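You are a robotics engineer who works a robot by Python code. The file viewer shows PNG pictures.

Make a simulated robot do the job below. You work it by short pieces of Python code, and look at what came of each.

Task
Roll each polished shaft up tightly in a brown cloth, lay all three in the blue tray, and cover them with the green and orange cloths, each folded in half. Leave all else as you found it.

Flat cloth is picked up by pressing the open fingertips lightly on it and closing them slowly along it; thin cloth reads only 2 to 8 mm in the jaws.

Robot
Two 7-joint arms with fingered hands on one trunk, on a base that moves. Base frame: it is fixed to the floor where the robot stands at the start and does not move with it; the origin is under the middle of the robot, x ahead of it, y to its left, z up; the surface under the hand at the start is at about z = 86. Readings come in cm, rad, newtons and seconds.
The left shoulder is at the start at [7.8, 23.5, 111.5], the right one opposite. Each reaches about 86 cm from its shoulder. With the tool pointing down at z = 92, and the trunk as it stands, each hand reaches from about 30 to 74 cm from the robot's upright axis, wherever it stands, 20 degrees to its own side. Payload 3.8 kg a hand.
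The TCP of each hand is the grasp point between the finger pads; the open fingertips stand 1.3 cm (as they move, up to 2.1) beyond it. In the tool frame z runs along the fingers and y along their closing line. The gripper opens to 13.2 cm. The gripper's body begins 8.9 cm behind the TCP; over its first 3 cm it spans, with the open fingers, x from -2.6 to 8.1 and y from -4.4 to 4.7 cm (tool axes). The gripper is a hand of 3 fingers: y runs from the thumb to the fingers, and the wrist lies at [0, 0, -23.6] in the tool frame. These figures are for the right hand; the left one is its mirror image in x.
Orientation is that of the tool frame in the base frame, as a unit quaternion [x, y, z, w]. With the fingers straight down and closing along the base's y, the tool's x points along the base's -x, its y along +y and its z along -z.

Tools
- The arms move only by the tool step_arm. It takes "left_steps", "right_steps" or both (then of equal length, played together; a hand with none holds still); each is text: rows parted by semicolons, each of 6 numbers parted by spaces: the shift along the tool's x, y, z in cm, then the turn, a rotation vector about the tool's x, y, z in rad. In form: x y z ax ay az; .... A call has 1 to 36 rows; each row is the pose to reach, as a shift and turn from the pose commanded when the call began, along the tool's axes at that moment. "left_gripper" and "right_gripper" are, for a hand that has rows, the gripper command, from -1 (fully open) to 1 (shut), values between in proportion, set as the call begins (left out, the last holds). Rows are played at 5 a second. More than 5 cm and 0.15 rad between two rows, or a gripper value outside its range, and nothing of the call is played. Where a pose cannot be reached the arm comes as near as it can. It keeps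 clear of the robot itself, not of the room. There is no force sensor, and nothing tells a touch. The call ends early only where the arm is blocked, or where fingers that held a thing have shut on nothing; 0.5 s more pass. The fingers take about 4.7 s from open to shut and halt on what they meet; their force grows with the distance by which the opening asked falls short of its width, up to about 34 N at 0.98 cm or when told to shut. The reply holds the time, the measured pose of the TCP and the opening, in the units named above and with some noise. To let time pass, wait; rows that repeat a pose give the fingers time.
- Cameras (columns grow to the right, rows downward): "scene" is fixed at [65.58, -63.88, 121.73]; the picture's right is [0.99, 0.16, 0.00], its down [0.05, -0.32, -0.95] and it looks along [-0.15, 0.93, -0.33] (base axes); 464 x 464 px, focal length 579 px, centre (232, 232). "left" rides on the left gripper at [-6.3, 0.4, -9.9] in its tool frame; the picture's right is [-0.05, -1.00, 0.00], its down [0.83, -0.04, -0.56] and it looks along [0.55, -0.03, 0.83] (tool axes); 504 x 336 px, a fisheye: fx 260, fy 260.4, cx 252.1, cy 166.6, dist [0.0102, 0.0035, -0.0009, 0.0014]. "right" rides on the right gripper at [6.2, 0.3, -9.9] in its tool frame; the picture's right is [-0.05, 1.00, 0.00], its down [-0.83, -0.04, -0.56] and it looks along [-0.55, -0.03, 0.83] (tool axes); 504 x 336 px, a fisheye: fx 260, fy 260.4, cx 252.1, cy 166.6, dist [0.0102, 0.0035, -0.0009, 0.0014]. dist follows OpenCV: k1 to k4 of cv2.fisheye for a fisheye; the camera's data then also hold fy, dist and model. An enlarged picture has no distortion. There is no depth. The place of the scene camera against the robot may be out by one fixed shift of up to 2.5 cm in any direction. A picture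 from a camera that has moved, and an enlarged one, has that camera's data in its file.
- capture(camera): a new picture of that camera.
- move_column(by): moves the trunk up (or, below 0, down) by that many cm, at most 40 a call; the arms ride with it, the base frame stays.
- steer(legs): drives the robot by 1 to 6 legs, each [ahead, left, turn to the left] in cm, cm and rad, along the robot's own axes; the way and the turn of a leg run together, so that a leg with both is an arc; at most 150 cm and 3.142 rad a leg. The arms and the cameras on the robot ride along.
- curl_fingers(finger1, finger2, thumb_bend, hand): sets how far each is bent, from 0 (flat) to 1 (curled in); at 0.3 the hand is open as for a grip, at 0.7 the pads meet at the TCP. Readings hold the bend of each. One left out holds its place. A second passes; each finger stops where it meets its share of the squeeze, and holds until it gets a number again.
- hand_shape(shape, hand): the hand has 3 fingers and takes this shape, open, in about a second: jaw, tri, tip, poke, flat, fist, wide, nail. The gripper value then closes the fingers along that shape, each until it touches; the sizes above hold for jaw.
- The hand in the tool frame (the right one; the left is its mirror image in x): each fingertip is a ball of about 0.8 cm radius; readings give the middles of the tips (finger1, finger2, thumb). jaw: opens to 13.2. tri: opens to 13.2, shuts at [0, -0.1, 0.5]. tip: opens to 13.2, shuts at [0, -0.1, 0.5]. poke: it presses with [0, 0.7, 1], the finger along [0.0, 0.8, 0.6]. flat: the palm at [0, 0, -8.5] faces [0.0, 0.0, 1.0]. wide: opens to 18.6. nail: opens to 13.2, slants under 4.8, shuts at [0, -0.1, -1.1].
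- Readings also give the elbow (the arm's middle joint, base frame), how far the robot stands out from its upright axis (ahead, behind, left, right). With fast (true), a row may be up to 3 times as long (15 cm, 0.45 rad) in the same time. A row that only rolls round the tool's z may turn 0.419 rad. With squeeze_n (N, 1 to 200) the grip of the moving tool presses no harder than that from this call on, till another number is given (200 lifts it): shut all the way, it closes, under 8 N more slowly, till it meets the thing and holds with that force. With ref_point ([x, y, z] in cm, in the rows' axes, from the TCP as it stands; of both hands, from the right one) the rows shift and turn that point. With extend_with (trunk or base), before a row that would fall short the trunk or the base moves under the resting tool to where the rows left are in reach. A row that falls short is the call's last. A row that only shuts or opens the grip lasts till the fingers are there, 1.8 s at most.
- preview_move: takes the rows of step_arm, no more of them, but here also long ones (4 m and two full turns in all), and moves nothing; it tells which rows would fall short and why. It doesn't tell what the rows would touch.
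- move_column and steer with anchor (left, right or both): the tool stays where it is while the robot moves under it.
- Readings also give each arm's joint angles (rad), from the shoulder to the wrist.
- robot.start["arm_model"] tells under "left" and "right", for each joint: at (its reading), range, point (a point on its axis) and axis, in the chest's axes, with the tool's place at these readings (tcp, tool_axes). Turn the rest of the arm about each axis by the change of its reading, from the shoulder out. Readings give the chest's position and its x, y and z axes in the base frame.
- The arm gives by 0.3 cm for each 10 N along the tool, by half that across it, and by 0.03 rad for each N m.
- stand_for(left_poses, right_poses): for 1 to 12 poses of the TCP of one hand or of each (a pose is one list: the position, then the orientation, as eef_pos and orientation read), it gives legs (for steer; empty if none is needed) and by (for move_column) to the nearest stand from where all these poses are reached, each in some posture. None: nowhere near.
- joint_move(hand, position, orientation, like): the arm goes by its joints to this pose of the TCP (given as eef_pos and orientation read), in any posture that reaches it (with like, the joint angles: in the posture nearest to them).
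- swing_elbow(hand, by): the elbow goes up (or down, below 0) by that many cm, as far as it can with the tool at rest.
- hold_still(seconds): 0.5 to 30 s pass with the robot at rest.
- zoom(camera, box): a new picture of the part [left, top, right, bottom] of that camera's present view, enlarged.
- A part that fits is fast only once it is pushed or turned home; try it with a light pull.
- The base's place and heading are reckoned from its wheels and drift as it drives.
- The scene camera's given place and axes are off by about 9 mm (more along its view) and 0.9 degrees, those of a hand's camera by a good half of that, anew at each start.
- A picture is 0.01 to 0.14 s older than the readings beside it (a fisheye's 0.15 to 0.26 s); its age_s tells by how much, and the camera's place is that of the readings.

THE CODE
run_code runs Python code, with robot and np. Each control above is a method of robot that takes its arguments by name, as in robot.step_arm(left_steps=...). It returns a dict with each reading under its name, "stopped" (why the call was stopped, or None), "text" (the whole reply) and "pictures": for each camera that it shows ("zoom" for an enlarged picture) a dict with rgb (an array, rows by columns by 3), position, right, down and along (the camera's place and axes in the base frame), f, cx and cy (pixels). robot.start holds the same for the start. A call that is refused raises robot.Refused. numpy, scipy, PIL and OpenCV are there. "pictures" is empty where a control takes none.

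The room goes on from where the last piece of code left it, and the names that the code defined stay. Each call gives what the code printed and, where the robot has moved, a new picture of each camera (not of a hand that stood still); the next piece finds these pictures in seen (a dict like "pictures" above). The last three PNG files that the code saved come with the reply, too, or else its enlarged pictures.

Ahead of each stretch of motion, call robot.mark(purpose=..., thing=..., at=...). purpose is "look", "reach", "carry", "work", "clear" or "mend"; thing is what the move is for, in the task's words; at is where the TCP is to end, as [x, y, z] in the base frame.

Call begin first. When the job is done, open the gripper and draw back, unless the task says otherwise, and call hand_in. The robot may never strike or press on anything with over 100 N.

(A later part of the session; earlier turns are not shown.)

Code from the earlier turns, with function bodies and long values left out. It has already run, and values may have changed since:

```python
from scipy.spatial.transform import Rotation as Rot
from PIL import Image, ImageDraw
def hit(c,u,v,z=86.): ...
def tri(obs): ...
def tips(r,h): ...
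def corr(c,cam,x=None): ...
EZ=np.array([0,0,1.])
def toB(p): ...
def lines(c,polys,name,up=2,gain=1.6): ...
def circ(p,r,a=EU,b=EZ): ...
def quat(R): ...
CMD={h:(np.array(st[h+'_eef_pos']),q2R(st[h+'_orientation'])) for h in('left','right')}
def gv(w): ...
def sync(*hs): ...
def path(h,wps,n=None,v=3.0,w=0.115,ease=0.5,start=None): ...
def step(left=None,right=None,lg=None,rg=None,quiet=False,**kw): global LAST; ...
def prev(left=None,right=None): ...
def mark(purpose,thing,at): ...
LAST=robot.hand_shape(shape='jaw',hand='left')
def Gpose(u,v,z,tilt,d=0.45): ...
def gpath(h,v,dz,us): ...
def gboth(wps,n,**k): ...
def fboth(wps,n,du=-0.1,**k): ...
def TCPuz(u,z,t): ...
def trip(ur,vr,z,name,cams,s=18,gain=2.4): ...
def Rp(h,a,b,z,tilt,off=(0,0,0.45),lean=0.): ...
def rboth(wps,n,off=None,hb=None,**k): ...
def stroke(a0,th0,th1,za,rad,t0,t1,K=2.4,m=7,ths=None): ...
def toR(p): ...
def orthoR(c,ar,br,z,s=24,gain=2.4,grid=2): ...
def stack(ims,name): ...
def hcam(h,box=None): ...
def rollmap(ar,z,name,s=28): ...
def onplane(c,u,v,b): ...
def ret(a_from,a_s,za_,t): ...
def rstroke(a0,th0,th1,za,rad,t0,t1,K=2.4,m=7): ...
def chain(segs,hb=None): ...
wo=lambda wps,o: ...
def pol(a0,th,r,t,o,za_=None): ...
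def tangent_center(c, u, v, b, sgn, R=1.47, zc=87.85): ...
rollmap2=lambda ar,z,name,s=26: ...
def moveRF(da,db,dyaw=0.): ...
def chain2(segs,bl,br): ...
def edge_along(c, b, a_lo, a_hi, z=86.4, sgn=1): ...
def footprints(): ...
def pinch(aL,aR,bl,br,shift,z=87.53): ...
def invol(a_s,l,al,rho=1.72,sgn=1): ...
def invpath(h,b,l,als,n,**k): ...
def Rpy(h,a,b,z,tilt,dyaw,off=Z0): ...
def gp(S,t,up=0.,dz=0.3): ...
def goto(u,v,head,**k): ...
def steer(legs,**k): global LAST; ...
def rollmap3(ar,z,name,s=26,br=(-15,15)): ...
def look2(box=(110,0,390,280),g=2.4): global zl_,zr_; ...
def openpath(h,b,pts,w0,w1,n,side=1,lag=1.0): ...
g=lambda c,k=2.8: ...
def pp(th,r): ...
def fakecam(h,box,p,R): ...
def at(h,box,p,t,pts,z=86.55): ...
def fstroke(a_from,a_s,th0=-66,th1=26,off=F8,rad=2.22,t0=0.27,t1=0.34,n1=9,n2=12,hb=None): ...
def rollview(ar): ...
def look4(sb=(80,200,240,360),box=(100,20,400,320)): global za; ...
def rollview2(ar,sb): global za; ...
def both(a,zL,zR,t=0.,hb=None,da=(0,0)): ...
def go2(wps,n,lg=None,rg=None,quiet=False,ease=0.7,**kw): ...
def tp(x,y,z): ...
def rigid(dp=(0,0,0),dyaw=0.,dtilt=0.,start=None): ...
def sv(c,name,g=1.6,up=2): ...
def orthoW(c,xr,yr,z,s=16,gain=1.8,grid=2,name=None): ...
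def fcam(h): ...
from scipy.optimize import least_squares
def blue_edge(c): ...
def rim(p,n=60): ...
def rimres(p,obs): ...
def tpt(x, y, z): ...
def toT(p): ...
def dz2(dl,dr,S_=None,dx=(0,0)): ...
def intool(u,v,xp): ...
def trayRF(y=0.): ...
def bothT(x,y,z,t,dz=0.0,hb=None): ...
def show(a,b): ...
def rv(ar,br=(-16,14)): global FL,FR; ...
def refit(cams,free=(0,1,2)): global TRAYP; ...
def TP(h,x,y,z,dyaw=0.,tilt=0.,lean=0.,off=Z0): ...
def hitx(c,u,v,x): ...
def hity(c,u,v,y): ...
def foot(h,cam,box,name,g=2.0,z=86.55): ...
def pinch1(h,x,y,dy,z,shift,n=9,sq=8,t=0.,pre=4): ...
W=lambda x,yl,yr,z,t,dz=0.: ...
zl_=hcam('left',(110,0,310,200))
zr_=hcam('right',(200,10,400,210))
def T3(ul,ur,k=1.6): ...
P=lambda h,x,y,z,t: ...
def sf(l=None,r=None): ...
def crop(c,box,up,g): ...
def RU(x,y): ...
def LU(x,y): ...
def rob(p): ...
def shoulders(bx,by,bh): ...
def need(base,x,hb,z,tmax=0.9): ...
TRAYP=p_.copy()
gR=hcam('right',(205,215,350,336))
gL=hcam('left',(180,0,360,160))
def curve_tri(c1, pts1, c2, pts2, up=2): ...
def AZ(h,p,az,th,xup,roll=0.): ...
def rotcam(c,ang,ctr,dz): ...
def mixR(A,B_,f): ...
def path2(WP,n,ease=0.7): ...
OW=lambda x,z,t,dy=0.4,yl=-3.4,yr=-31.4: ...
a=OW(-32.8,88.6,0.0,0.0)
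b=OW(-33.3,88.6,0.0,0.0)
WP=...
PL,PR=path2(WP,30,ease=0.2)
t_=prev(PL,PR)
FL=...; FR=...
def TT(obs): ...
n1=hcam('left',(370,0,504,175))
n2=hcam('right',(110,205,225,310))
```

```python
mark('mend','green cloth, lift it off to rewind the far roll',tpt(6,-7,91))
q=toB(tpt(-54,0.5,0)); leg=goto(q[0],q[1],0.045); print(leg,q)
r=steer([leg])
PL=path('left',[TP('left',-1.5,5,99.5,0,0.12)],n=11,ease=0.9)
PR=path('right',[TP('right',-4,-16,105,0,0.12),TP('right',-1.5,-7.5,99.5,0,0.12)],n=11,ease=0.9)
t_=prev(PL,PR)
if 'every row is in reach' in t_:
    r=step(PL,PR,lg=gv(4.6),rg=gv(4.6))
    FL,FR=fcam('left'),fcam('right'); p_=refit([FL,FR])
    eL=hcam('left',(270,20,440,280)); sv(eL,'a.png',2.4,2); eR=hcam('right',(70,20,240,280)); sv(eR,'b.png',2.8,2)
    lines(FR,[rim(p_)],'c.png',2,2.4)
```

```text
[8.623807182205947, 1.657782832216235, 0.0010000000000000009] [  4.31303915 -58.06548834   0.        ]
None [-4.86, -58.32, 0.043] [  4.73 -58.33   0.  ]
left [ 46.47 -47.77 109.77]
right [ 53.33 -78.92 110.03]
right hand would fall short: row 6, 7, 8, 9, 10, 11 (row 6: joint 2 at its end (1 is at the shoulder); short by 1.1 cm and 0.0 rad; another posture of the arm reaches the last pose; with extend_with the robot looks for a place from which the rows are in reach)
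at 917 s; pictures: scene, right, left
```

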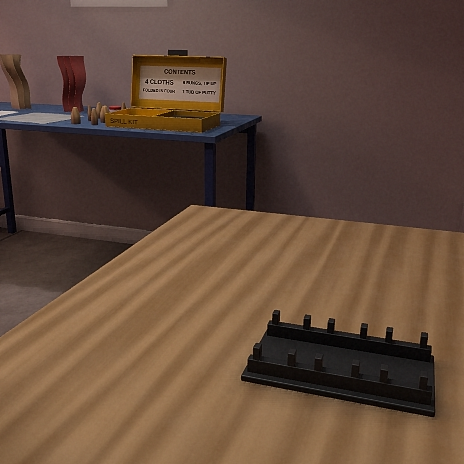

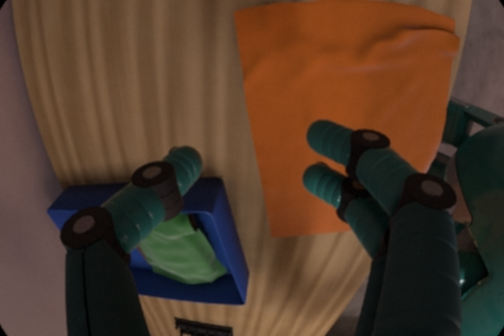

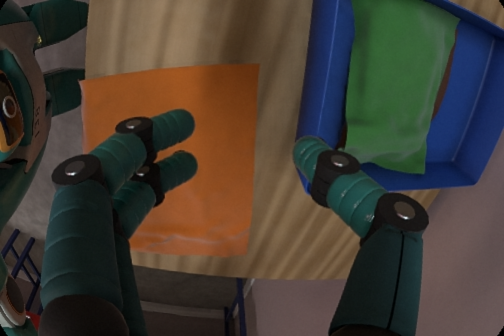

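```python
print(LAST['text'])
```

```text
t: 916.8
left_eef_pos: [38.04, -54.72, 109.77]
left_orientation: [0.725, -0.687, 0.035, -0.036]
left_grip_width: 4.55
left_shape: jaw
left_bend: [0.56, 0.56, 0.56]
left_fingertips: [[-1.18, 3.07, 0.53], [1.21, 3.13, 0.46], [0.06, -3.2, 0.39]]
left_joint angles: [2.306, 0.813, -1.161, 1.731, -1.216, 1.78, 1.503]
left_elbow: [30.19, -26.39, 125.61]
right_eef_pos: [39.72, -86.57, 110.03]
right_orientation: [-0.69, 0.722, -0.035, 0.039]
right_grip_width: 4.59
right_shape: jaw
right_bend: [0.56, 0.56, 0.56]
right_fingertips: [[1.2, 3.07, 0.44], [-1.25, 3.12, 0.51], [-0.03, -3.17, 0.33]]
right_joint angles: [-0.194, 2.244, 1.023, 1.791, 2.126, -1.62, -2.332]
right_elbow: [14.6, -105.3, 128.1]
trunk travel left (down, up): [-40.4, 7.7]
robot x, y, heading: [-4.86, -58.32, 0.043]
stands out: [50.0, 28.0, 36.0, 56.0]
chest position: [-1.55, -57.97, 110.55]
chest axes: [[0.918, 0.043, -0.3942], [-0.0468, 0.9989, 0.0001], [0.3938, 0.0184, 0.919]]
at 917 s; pictures: none, as the robot has not moved
```

```python
r=robot.swing_elbow(hand='right',by=-12); LAST=r; print(r.get('stopped'),r['right_joint angles'],r['right_elbow'])
PL=path('left',[TP('left',-1.5,5,99.5,0,0.12)],n=11,ease=0.9)
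PR=path('right',[TP('right',-4,-16,105,0,0.12),TP('right',-1.5,-7.5,99.5,0,0.12)],n=11,ease=0.9)
t_=prev(PL,PR)
if 'every row is in reach' in t_:
    r=step(PL,PR,lg=gv(4.6),rg=gv(4.6)); print(r['right_joint angles'])
    FL,FR=fcam('left'),fcam('right'); p_=refit([FL,FR])
    eL=hcam('left',(270,20,440,280)); sv(eL,'a.png',2.4,2); eR=hcam('right',(70,20,240,280)); sv(eR,'b.png',2.8,2)
    lines(FR,[rim(p_)],'c.png',2,2.4)
```

```text
None [-1.143, 2.25, 2.155, 1.789, 1.874, -1.899, -2.203] [18.8, -106.59, 121.1]
right hand would fall short: row 6, 7, 8, 9, 10, 11 (row 6: joint 2 at its end (1 is at the shoulder); short by 1.1 cm and 0.0 rad; another posture of the arm reaches the last pose; with extend_with the robot looks for a place from which the rows are in reach)
at 919 s; pictures: scene
```

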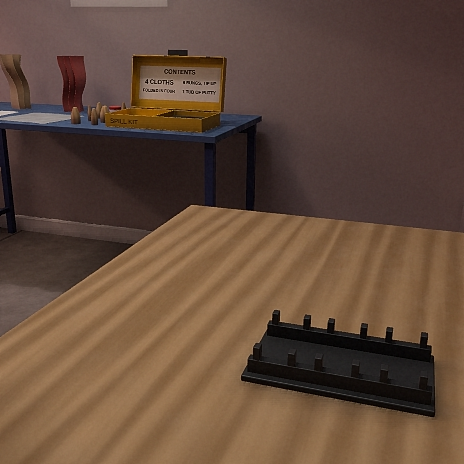

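```python
p,R=TP('right',-6,-22,108,0,0.12)
try:
    r=robot.joint_move(hand='right',position=[float(x) for x in p],orientation=[float(x) for x in quat(R)],like=[2.2,0.9,-1.15,1.5,1.8,-1.8,-2.0])
    LAST=r; sync('right'); print(r.get('stopped'),r['t'],r['right_joint angles'],r['right_elbow'],toT(CMD['right'][0]))
except robot.Refused as e: print('refused',e)
PL=path('left',[TP('left',-1.5,5,99.5,0,0.12)],n=9,ease=0.9)
PR=path('right',[TP('right',-1.5,-7.5,99.5,0,0.12)],n=9,ease=0.9)
t_=prev(PL,PR)
if 'every row is in reach' in t_:
    r=step(PL,PR,lg=gv(4.6),rg=gv(4.6)); print(r['right_joint angles'])
    FL,FR=fcam('left'),fcam('right'); p_=refit([FL,FR])
    eL=hcam('left',(270,20,440,280)); sv(eL,'a.png',2.4,2); eR=hcam('right',(70,20,240,280)); sv(eR,'b.png',2.8,2)
    lines(FR,[rim(p_)],'c.png',2,2.4)
```

```text
None 926.2 [2.262, 1.382, -1.339, 1.866, 1.923, -1.702, -2.126] [24.91, -102.5, 124.51] [ -5.98741412 -22.00297006 108.01      ]
every row is in reach
t=928.4 left: B[ 54.72 -42.56  99.23] err[ 0.13  0.05 -0.02] rot[ 0.003 -0.002  0.002] w=4.55 tips=[[-1.18, 3.07, 0.53], [1.21, 3.13, 0.46], [0.06, -3.2, 0.39]]
t=928.4 right: B[ 57.31 -54.85  99.49] err[-0.01 -0.01 -0.01] rot[-0.     0.004  0.003] w=4.59 tips=[[1.2, 3.07, 0.44], [-1.25, 3.12, 0.51], [-0.03, -3.17, 0.33]]
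[2.171, 0.941, -1.4, 1.691, 1.768, -1.543, -1.92]
fit [ 65.8   -55.02    0.062  18.315  13.847  94.902] was [ 66.528 -55.039   0.048  18.315  13.847  94.902] 421 813
at 928 s; pictures: scene, right, left, a.png, b.png, c.png
```

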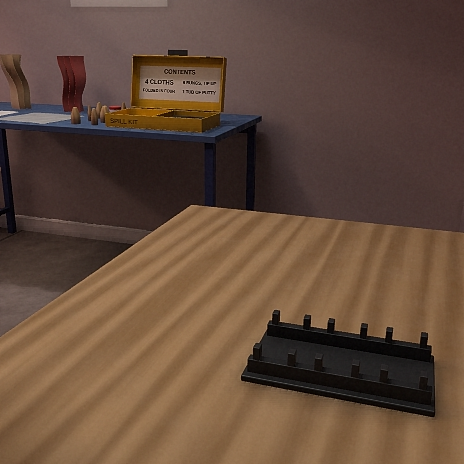

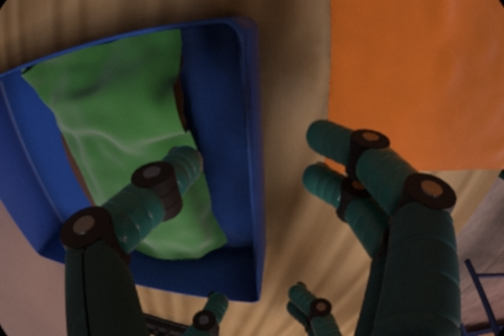

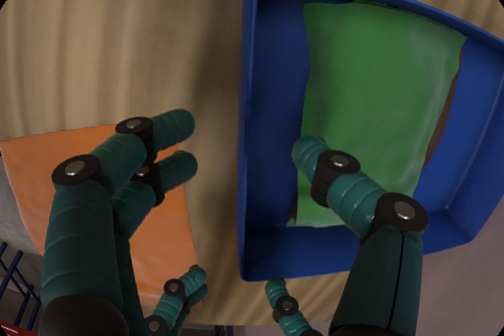

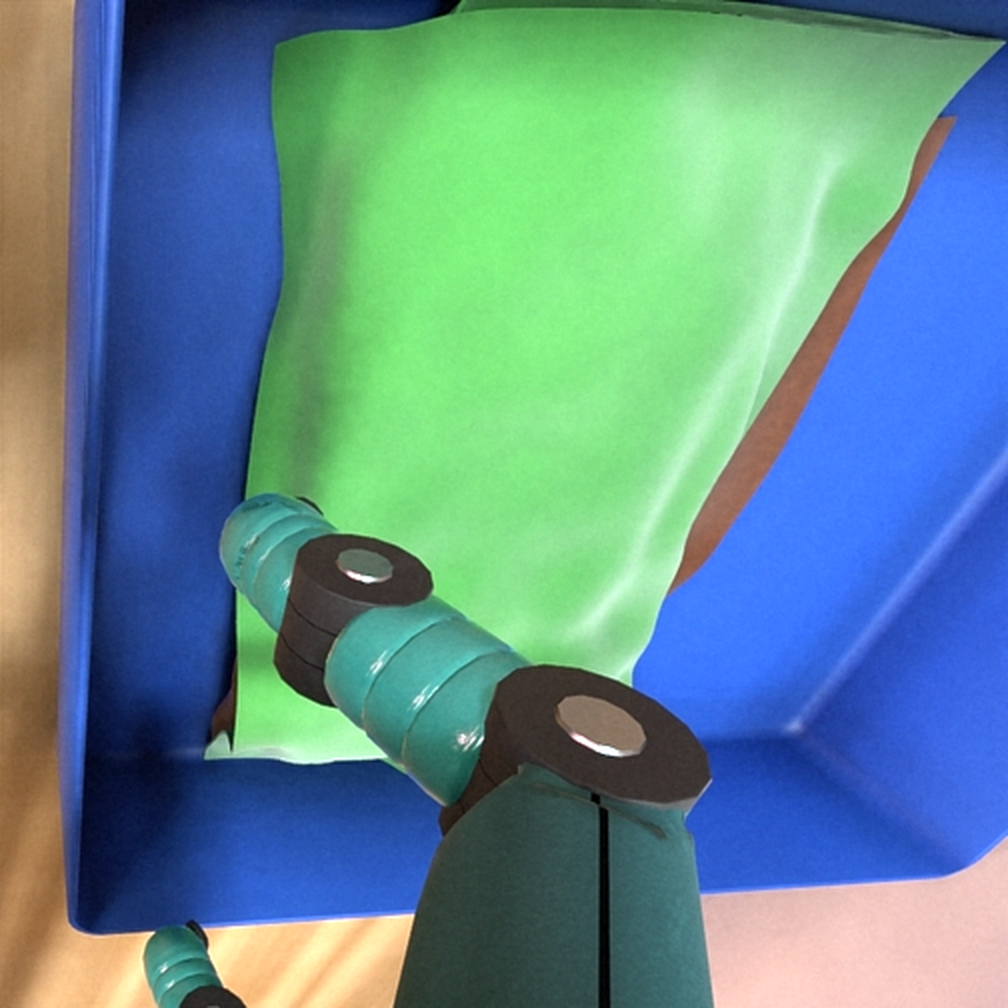

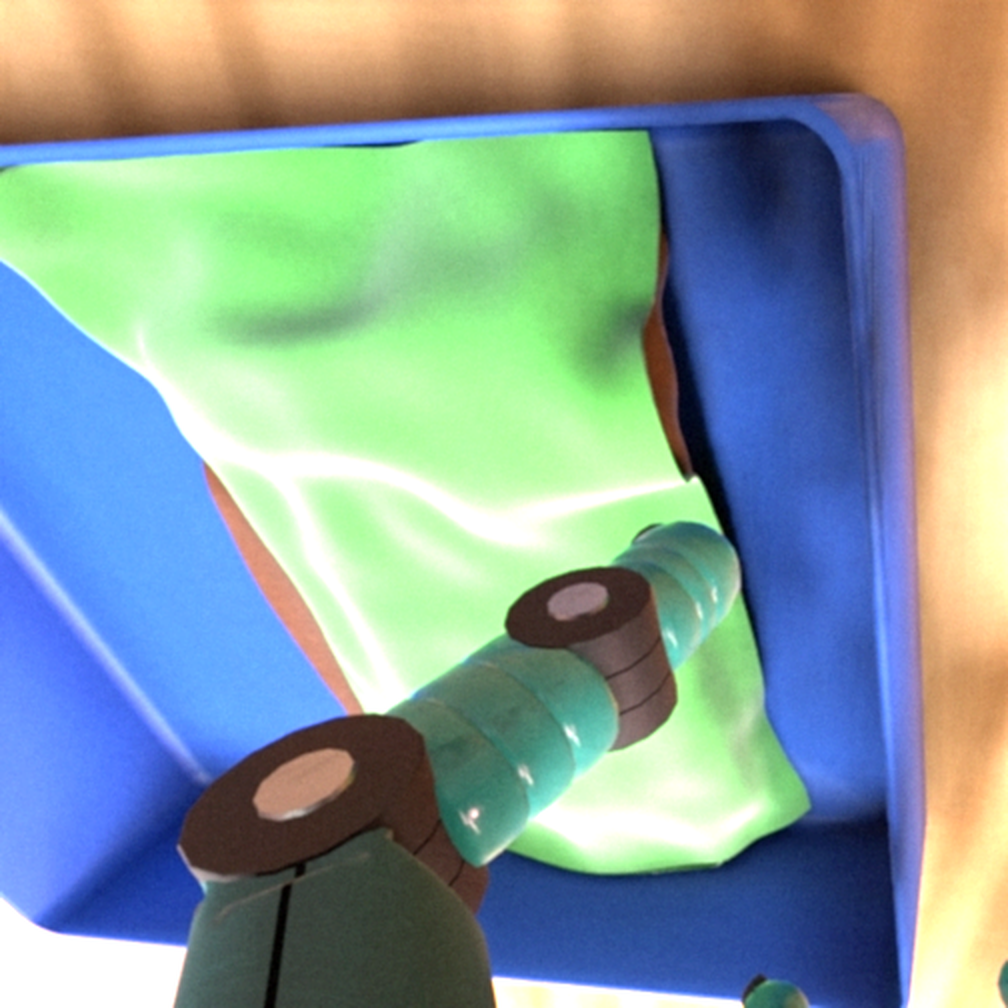

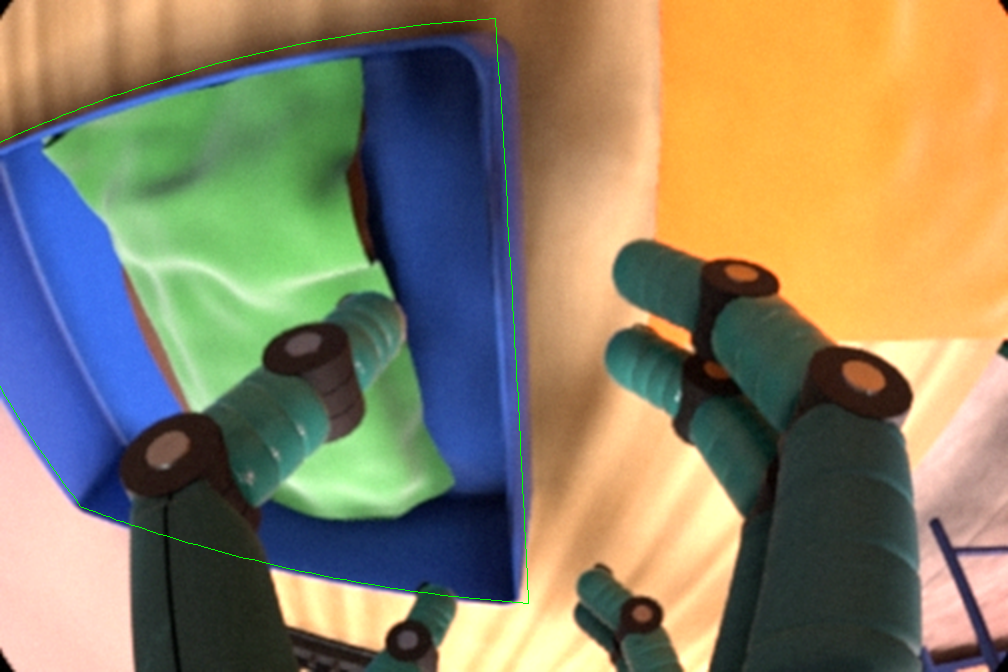

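```python
def riminner(p):
    q=p.copy(); q[3]-=0.5; q[4]-=0.5; return rim(q)
A_=lines(eL,[rim(TRAYP),riminner(TRAYP)],'a.png',2,2.4); lines(eR,[rim(TRAYP),riminner(TRAYP)],'b.png',2,2.0)
NE_L=[(275,45),(273,110),(281,200),(281,290),(265,370),(250,450),(245,500),(237,620),(238,690),(233,750)]
NE_R=[(650,132),(660,220),(655,290),(643,345),(660,420),(688,478),(698,478),(722,530),(748,610),(762,680),(768,720),(790,770),(810,808)]
curve_tri(eL,NE_L,eR,NE_R)
print('right corner',TT([(eL,204,758,2),(eR,650,132,2)]))
NE_Z=[(645,168),(643,215),(631,290),(637,350),(630,400),(621,430),(606,432),(598,490)]
curve_tri(eR,NE_R[:8],zr_,[(u*2/1.6,v*2/1.6) for u,v in NE_Z])
```

```text
(275, 45) [ 4.26 12.17 87.3 ] 0.01 [807. 802.]
(273, 110) [ 4.31 10.82 87.78] 0.0 [800. 789.]
(281, 200) [ 5.08  8.74 87.35] 0.0 [779. 745.]
(281, 290) [ 7.43  5.25 82.31] 0.0 [746. 603.]
(265, 370) [ 6.4   3.18 84.96] 0.0 [745. 600.]
(250, 450) [ 5.58  1.18 87.17] 0.0 [742. 590.]
(245, 500) [ 5.52 -0.43 87.71] 0.0 [732. 560.]
(237, 620) [ 5.42 -4.32 89.39] 0.0 [698. 478.]
(238, 690) [ 6.4  -8.53 88.49] 0.0 [648. 324.]
(233, 750) [ 5.38 -8.77 91.35] 0.08 [643. 345.]
right corner (array([  5.68, -13.04,  87.86]), array([0.1, 0.1]))
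(650, 132) [  5.69 -12.89  87.6 ] 0.15 [806. 210.]
(660, 220) [  5.5  -11.11  88.43] 0.01 [802. 280.]
(655, 290) [ 5.52 -9.67 89.54] 0.02 [792. 343.]
(643, 345) [ 5.42 -8.69 91.08] 0.01 [792. 394.]
(660, 420) [ 5.08 -7.03 91.75] 0.01 [793. 464.]
(688, 478) [ 4.93 -5.16 91.15] 0.01 [780. 525.]
(698, 478) [ 4.86 -4.95 90.68] 0.01 [780. 527.]
(722, 530) [ 5.03 -2.52 89.27] 0.02 [751. 588.]
at 928 s; pictures: a.png, b.png
```

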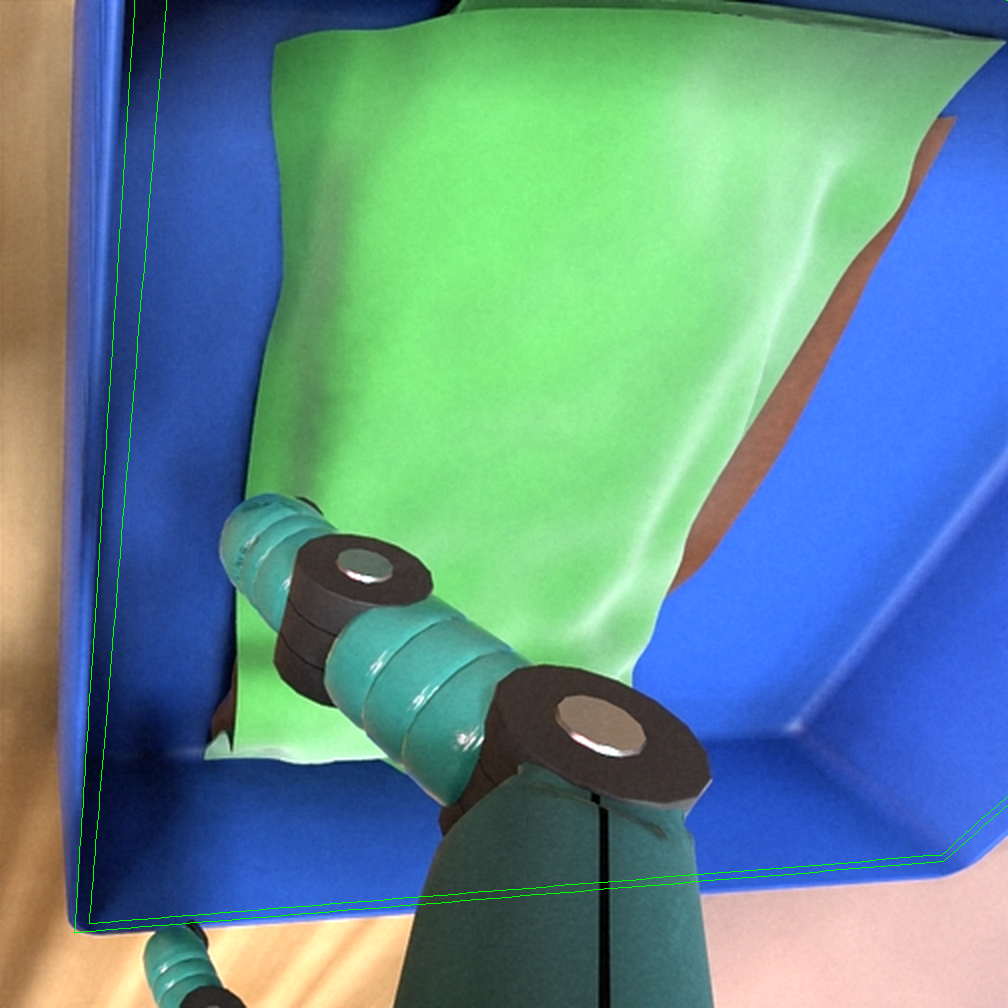

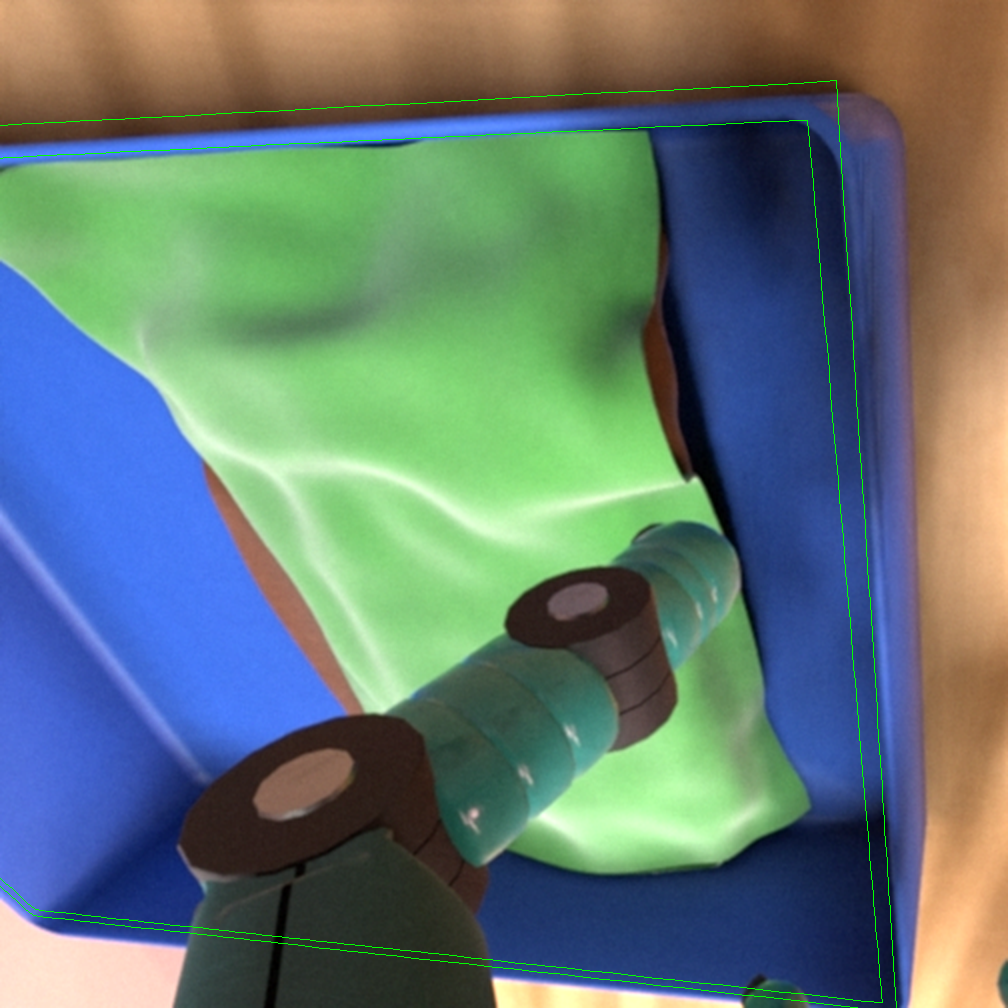

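```python
RP=[(eL,[(121,20),(112,200),(101,450),(92,700),(82,915)],'near',0.5),(eR,[(845,220),(858,450),(878,720),(897,960)],'near',0.5),
    (eL,[(130,935),(400,915),(720,893),(930,877)],'side',0.0),(eR,[(80,935),(180,944),(520,976),(720,996)],'side',0.0),(eR,[(200,153),(500,137),(760,121)],'side',0.5)]
def res(x):
    cx,cy,yaw,z=x; Rz=Rot.from_rotvec(yaw*EZ).as_matrix(); o=[]
    for c,pts,k,ins in RP:
        for u,v in pts:
            q=(hit(c,u/2,v/2,z)-np.array([cx,cy,z]))@Rz
            o.append(q[0]+TRAYP[3]-ins if k=='near' else abs(q[1])-(TRAYP[4]-ins))
    return np.array(o)
s_=least_squares(res,[66.5,-55,0.048,95]); print(s_.x.round(3),s_.fun.round(2))
S=corr(robot.capture(camera='scene')['pictures']['scene'],'scene')
for u,v in((241,381),(435,416),(434,360),(267,333)):
    p=hit(S,u,v,86.6); print(toB(p).round(1),toT(p).round(1))
print([toB(tpt(x,13.85,0)).round(1).tolist() for x in(-0.5,10,20,36)])
print([toB(tpt(x,y,0)).round(1).tolist() for x,y in((-6.8,1.2),(-33,0))])
```

```text
[ 65.935 -55.127   0.051  95.311] [-0.12 -0.1  -0.04  0.1   0.23 -0.02  0.03  0.   -0.08 -0.34 -0.14  0.25  0.41  0.34  0.17 -0.28 -0.43 -0.14 -0.13 -0.09]
[58.1  1.8 86.6] [11.1 47.7 86.6]
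[78.9  2.5 86.6] [31.7 44.  86.6]
[78.8 14.  86.6] [34.  55.3 86.6]
[57.9 13.6 86.6] [13.5 59.3 86.6]
[[53.8, -33.8, 0.0], [64.1, -31.5, 0.0], [73.8, -29.4, 0.0], [89.5, -26.1, 0.0]]
[[50.3, -47.4, 0.0], [24.9, -54.1, 0.0]]
at 928 s; pictures: none, as the robot has not moved
```

```python
dK=-np.pi/2; tK=0.33
mark('mend','green cloth, its near edge',tpt(6.2,-6.7,91.0))
PR=path('right',[TP('right',2.5,-7,99.5,-0.9,0.25),TP('right',5.4,-6.7,96,dK+0.05,tK),TP('right',5.9,-6.7,93.6,dK,tK)],n=16,ease=0.6)
PL=path('left',[TP('left',1,10,102,0,0.1)],n=7,ease=1)
t_=prev(PL,PR+[TP('right',6.2,-6.7,91.0,dK,tK)])
if 'every row is in reach' in t_:
    r=step(PL,PR)
    print(toT(tips(r,'right')).round(2))
    aR=hcam('right',(130,30,390,290)); sv(aR,'a.png',2.4,2); aL=hcam('left',(215,150,335,270)); sv(aL,'b.png',2.2,2)
```

```text
every row is in reach
t=932.0 left: B[ 56.07 -37.15 101.7 ] err[ 0.09  0.05 -0.05] rot[0.002 0.002 0.003] w=4.55 tips=[[-1.18, 3.07, 0.53], [1.21, 3.13, 0.46], [0.06, -3.2, 0.39]]
t=932.0 right: B[ 64.34 -52.43  93.56] err[-0.05  0.07 -0.04] rot[0.006 0.002 0.002] w=4.59 tips=[[1.2, 3.07, 0.44], [-1.25, 3.12, 0.51], [-0.03, -3.17, 0.33]]
[[ 4.87 -3.55 92.78]
 [ 7.21 -3.5  93.5 ]
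 [ 6.   -9.79 93.24]]
at 932 s; pictures: scene, right, left, a.png, b.png
```

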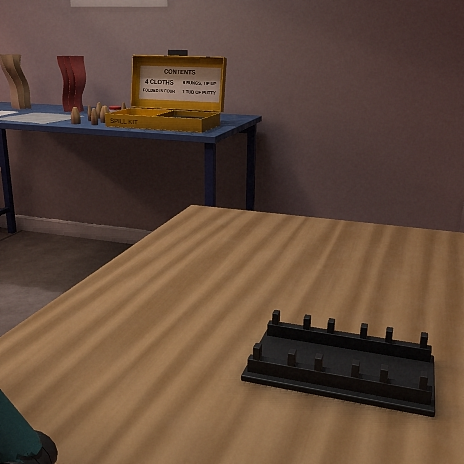

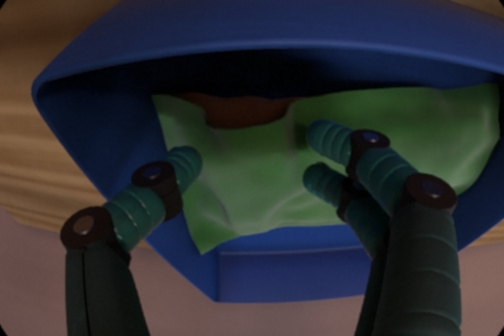

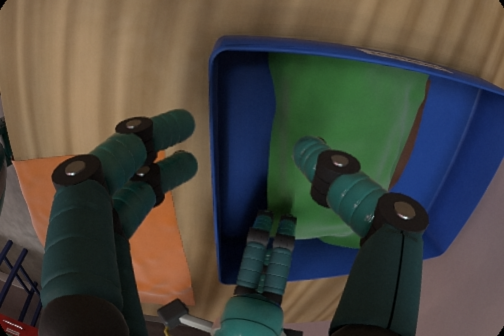

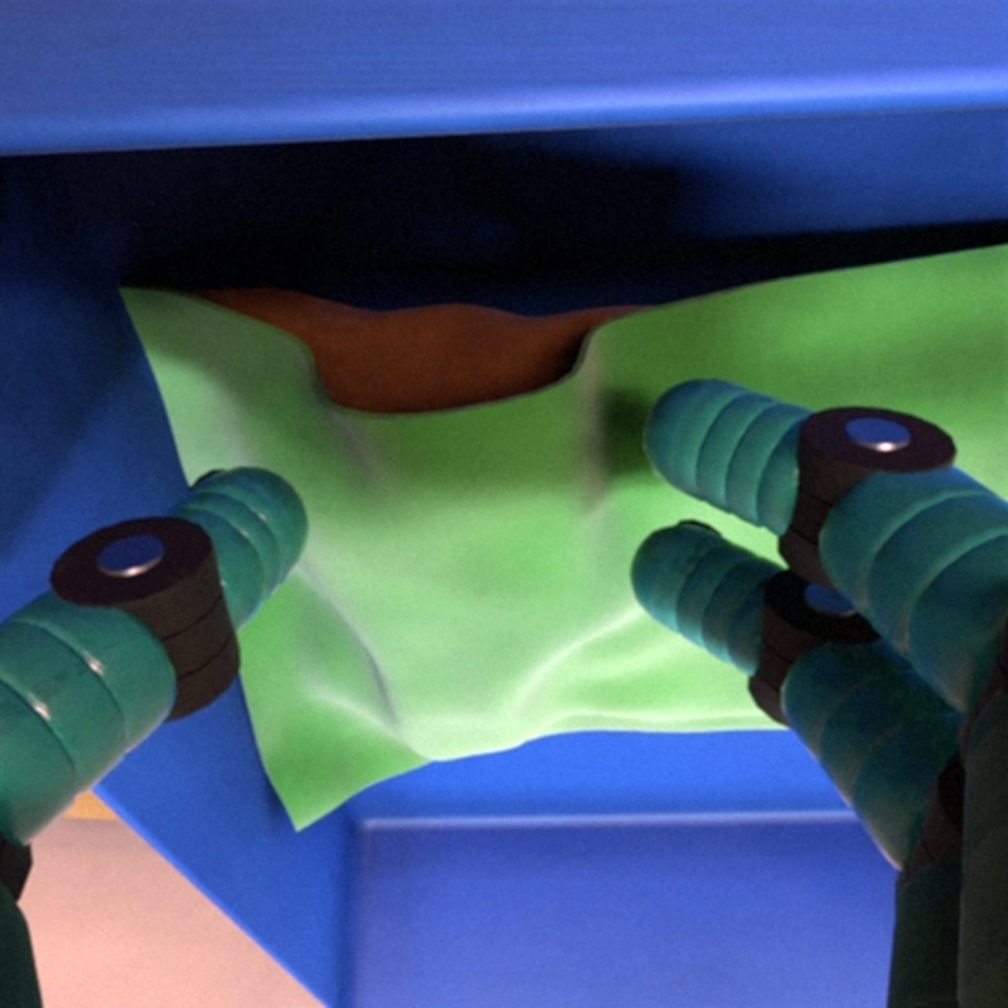

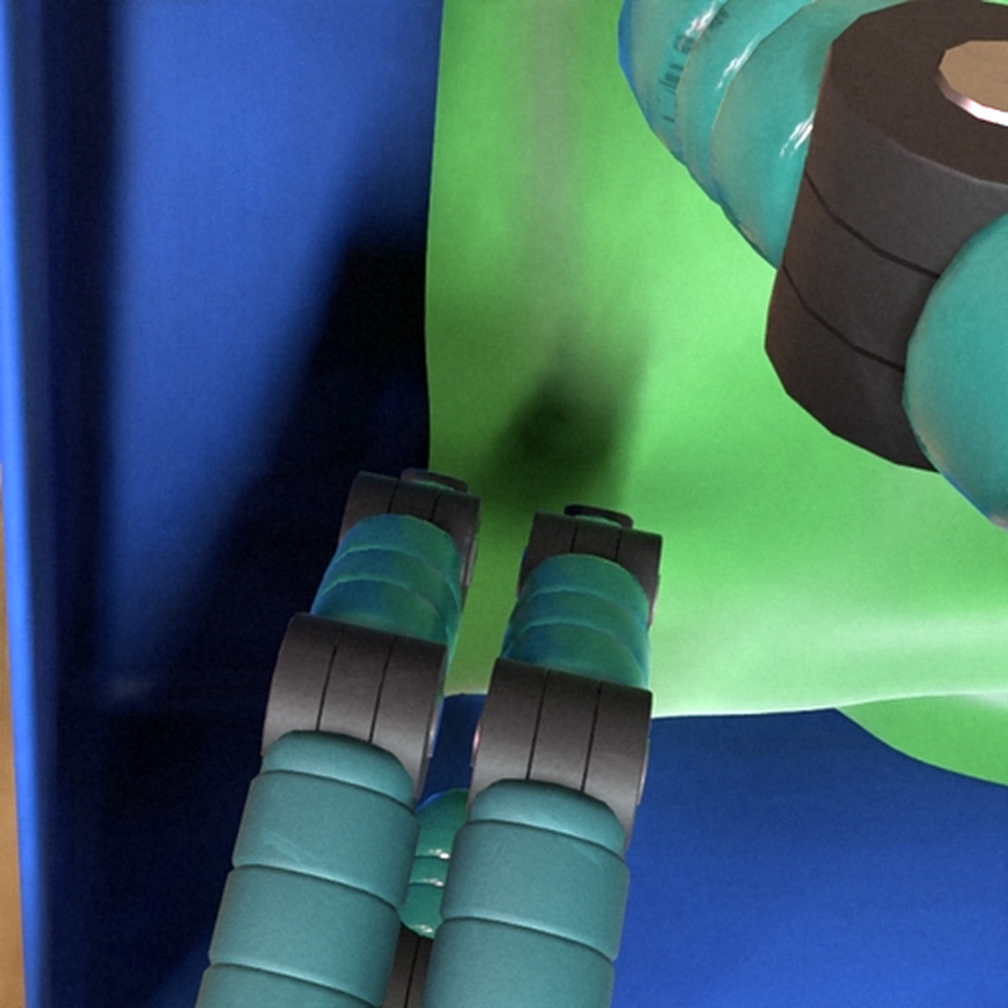

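```python
AR=[(200,295),(280,325),(310,350),(325,395),(380,415),(480,405),(570,372),(590,332),(640,310),(760,283),(900,258)]
_=curve_tri(aR,AR,eR,NE_R[:9])
print([hitx(aR,u/2,v/2,5.3).round(2).tolist() for u,v in AR])
G=TP('right',6.2,-6.9,91.0,dK,tK); T_=G[0]+np.array(LAST['right_fingertips'])@G[1].T
def ball(c,p,r=0.85):
    d=p-np.array(c['position']); d/=np.linalg.norm(d); a=np.cross(d,EZ); a/=np.linalg.norm(a); return circ(p,r,a,np.cross(d,a))
lines(aR,[ball(aR,p) for p in T_],'a.png',2,2.4)
```

```text
(200, 295) [  5.48 -11.13  88.47] 0.01 [660. 220.]
(280, 325) [ 5.66 -9.71 89.13] 0.0 [655. 284.]
(310, 350) [ 5.68 -9.14 89.77] 0.01 [650. 313.]
(325, 395) [ 5.34 -8.68 91.25] 0.0 [644. 348.]
(380, 415) [ 4.89 -7.75 92.18] 0.01 [655. 398.]
(480, 405) [ 4.43 -6.37 92.55] 0.0 [679. 459.]
(570, 372) [ 3.83 -5.25 92.66] 0.01 [709. 502.]
(590, 332) [ 5.3  -4.65 90.09] 0.0 [692. 478.]
(640, 310) [ 4.9  -3.93 90.13] 0.01 [709. 502.]
(760, 283) [ 4.7  -2.13 89.85] 0.01 [728. 550.]
(900, 258) [ 4.49 -0.07 89.69] 0.02 [746. 603.]
[[5.3, -11.04, 88.72], [5.3, -9.56, 89.6], [5.3, -9.01, 90.25], [5.3, -8.67, 91.29], [5.3, -7.83, 91.76], [5.3, -6.38, 91.63], [5.3, -5.03, 90.99], [5.3, -4.65, 90.09], [5.3, -3.82, 89.6], [5.3, -1.81, 89.03], [5.3, 0.58, 88.52]]
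at 932 s; pictures: a.png
```

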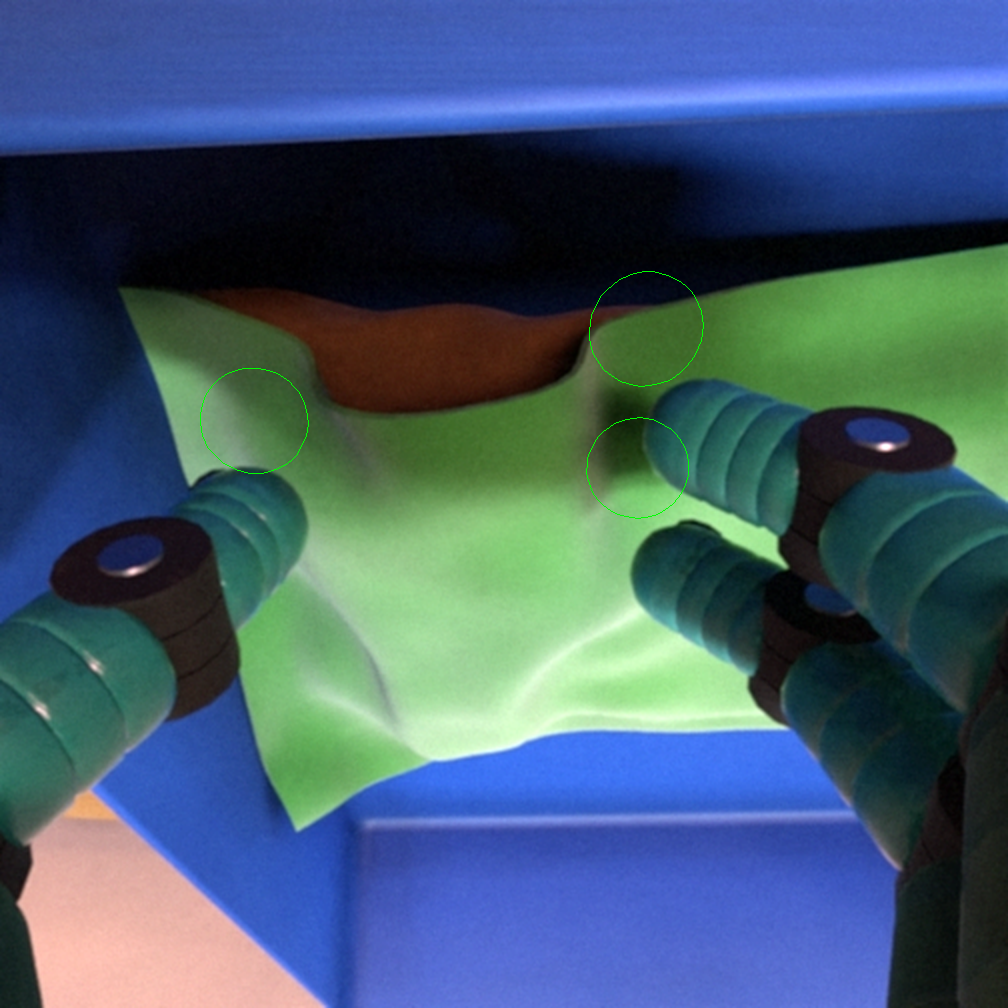

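```python
G=TP('right',6.35,-6.85,91.15,dK,tK)
r=step(None,path('right',[G],n=4,ease=1))
r=step(None,[G]*11,rg=1,squeeze_n=10)
a1=hcam('right',(130,30,390,290)); sv(a1,'a.png',2.6,2)
r=step(None,path('right',[TP('right',6.6,-6.7,94.2,dK,tK-0.08)],n=5,ease=1))
aR=hcam('right',(130,10,390,270)); sv(aR,'b.png',2.6,2)
```

```text
t=933.1 right: B[ 64.78 -52.46  91.13] err[-0.08  0.08 -0.02] rot[0.006 0.001 0.002] w=4.59 tips=[[1.2, 3.07, 0.44], [-1.25, 3.12, 0.51], [-0.03, -3.17, 0.33]]
t=937.7 right: B[ 64.77 -52.46  91.15] err[-0.09  0.09  0.  ] rot[0.006 0.001 0.002] w=0.0 tips=[[1.27, 0.12, 0.4], [-1.16, 0.5, 0.75], [0.03, -0.61, 0.5]]
t=939.0 right: B[ 64.99 -52.29  94.2 ] err[-0.08  0.06  0.  ] rot[-0.002 -0.001  0.004] w=0.0 tips=[[1.23, -0.06, 0.45], [-1.16, 0.5, 0.75], [0.03, -0.61, 0.5]]
at 939 s; pictures: scene, right, a.png, b.png
```

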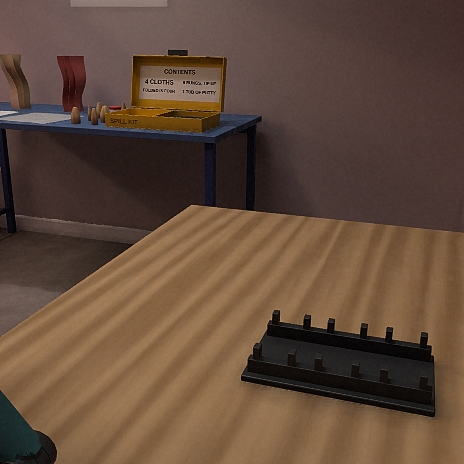

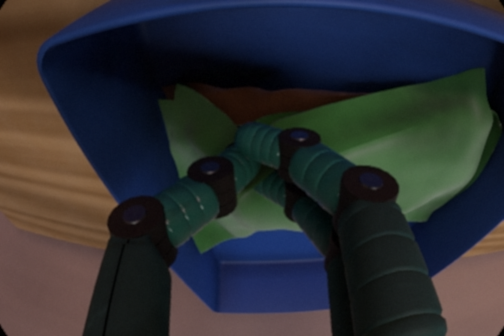

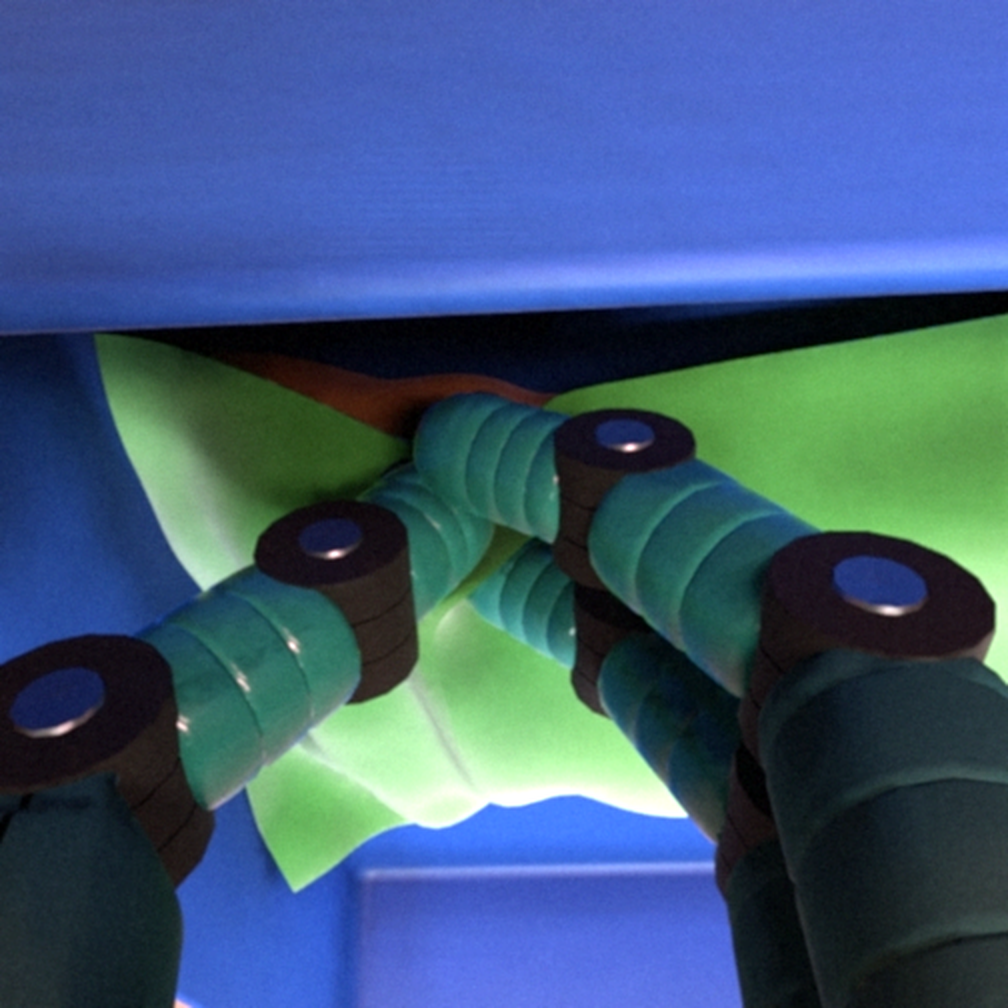

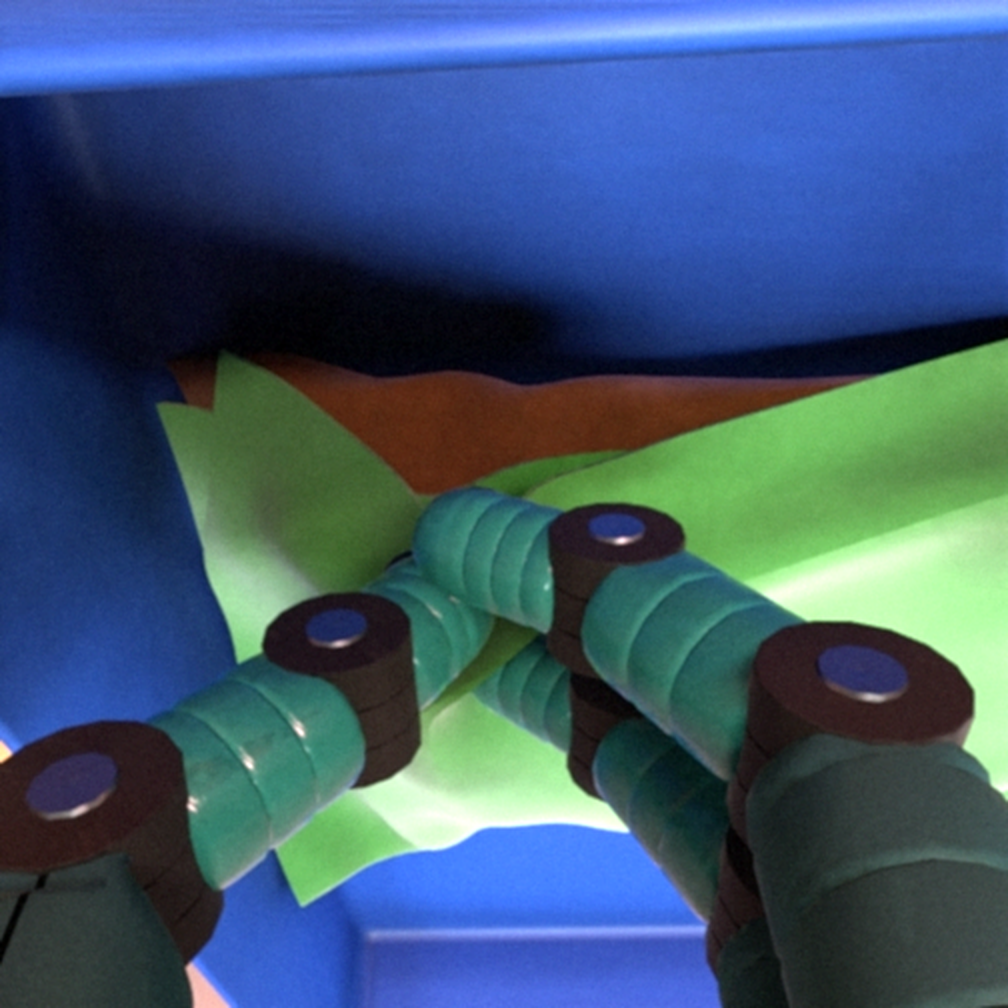

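```python
mark('mend','green cloth, lift it off the rolls',tpt(9,-6,105))
r=step(None,path('right',[TP('right',7.8,-6.4,99,dK,0.18),TP('right',9.5,-6,105,dK,0.15)],n=12,ease=0.8))
aR=hcam('right',(130,0,450,320)); sv(aR,'a.png',2.4,2); aL=hcam('left',(190,20,420,300)); sv(aL,'b.png',2.2,2)
```

```text
t=941.8 right: B[ 67.69 -51.04 105.  ] err[-0.06  0.01  0.  ] rot[-0.    -0.004  0.01 ] w=0.0 tips=[[1.23, -0.06, 0.45], [-1.16, 0.5, 0.75], [0.03, -0.61, 0.5]]
at 942 s; pictures: scene, right, a.png, b.png
```

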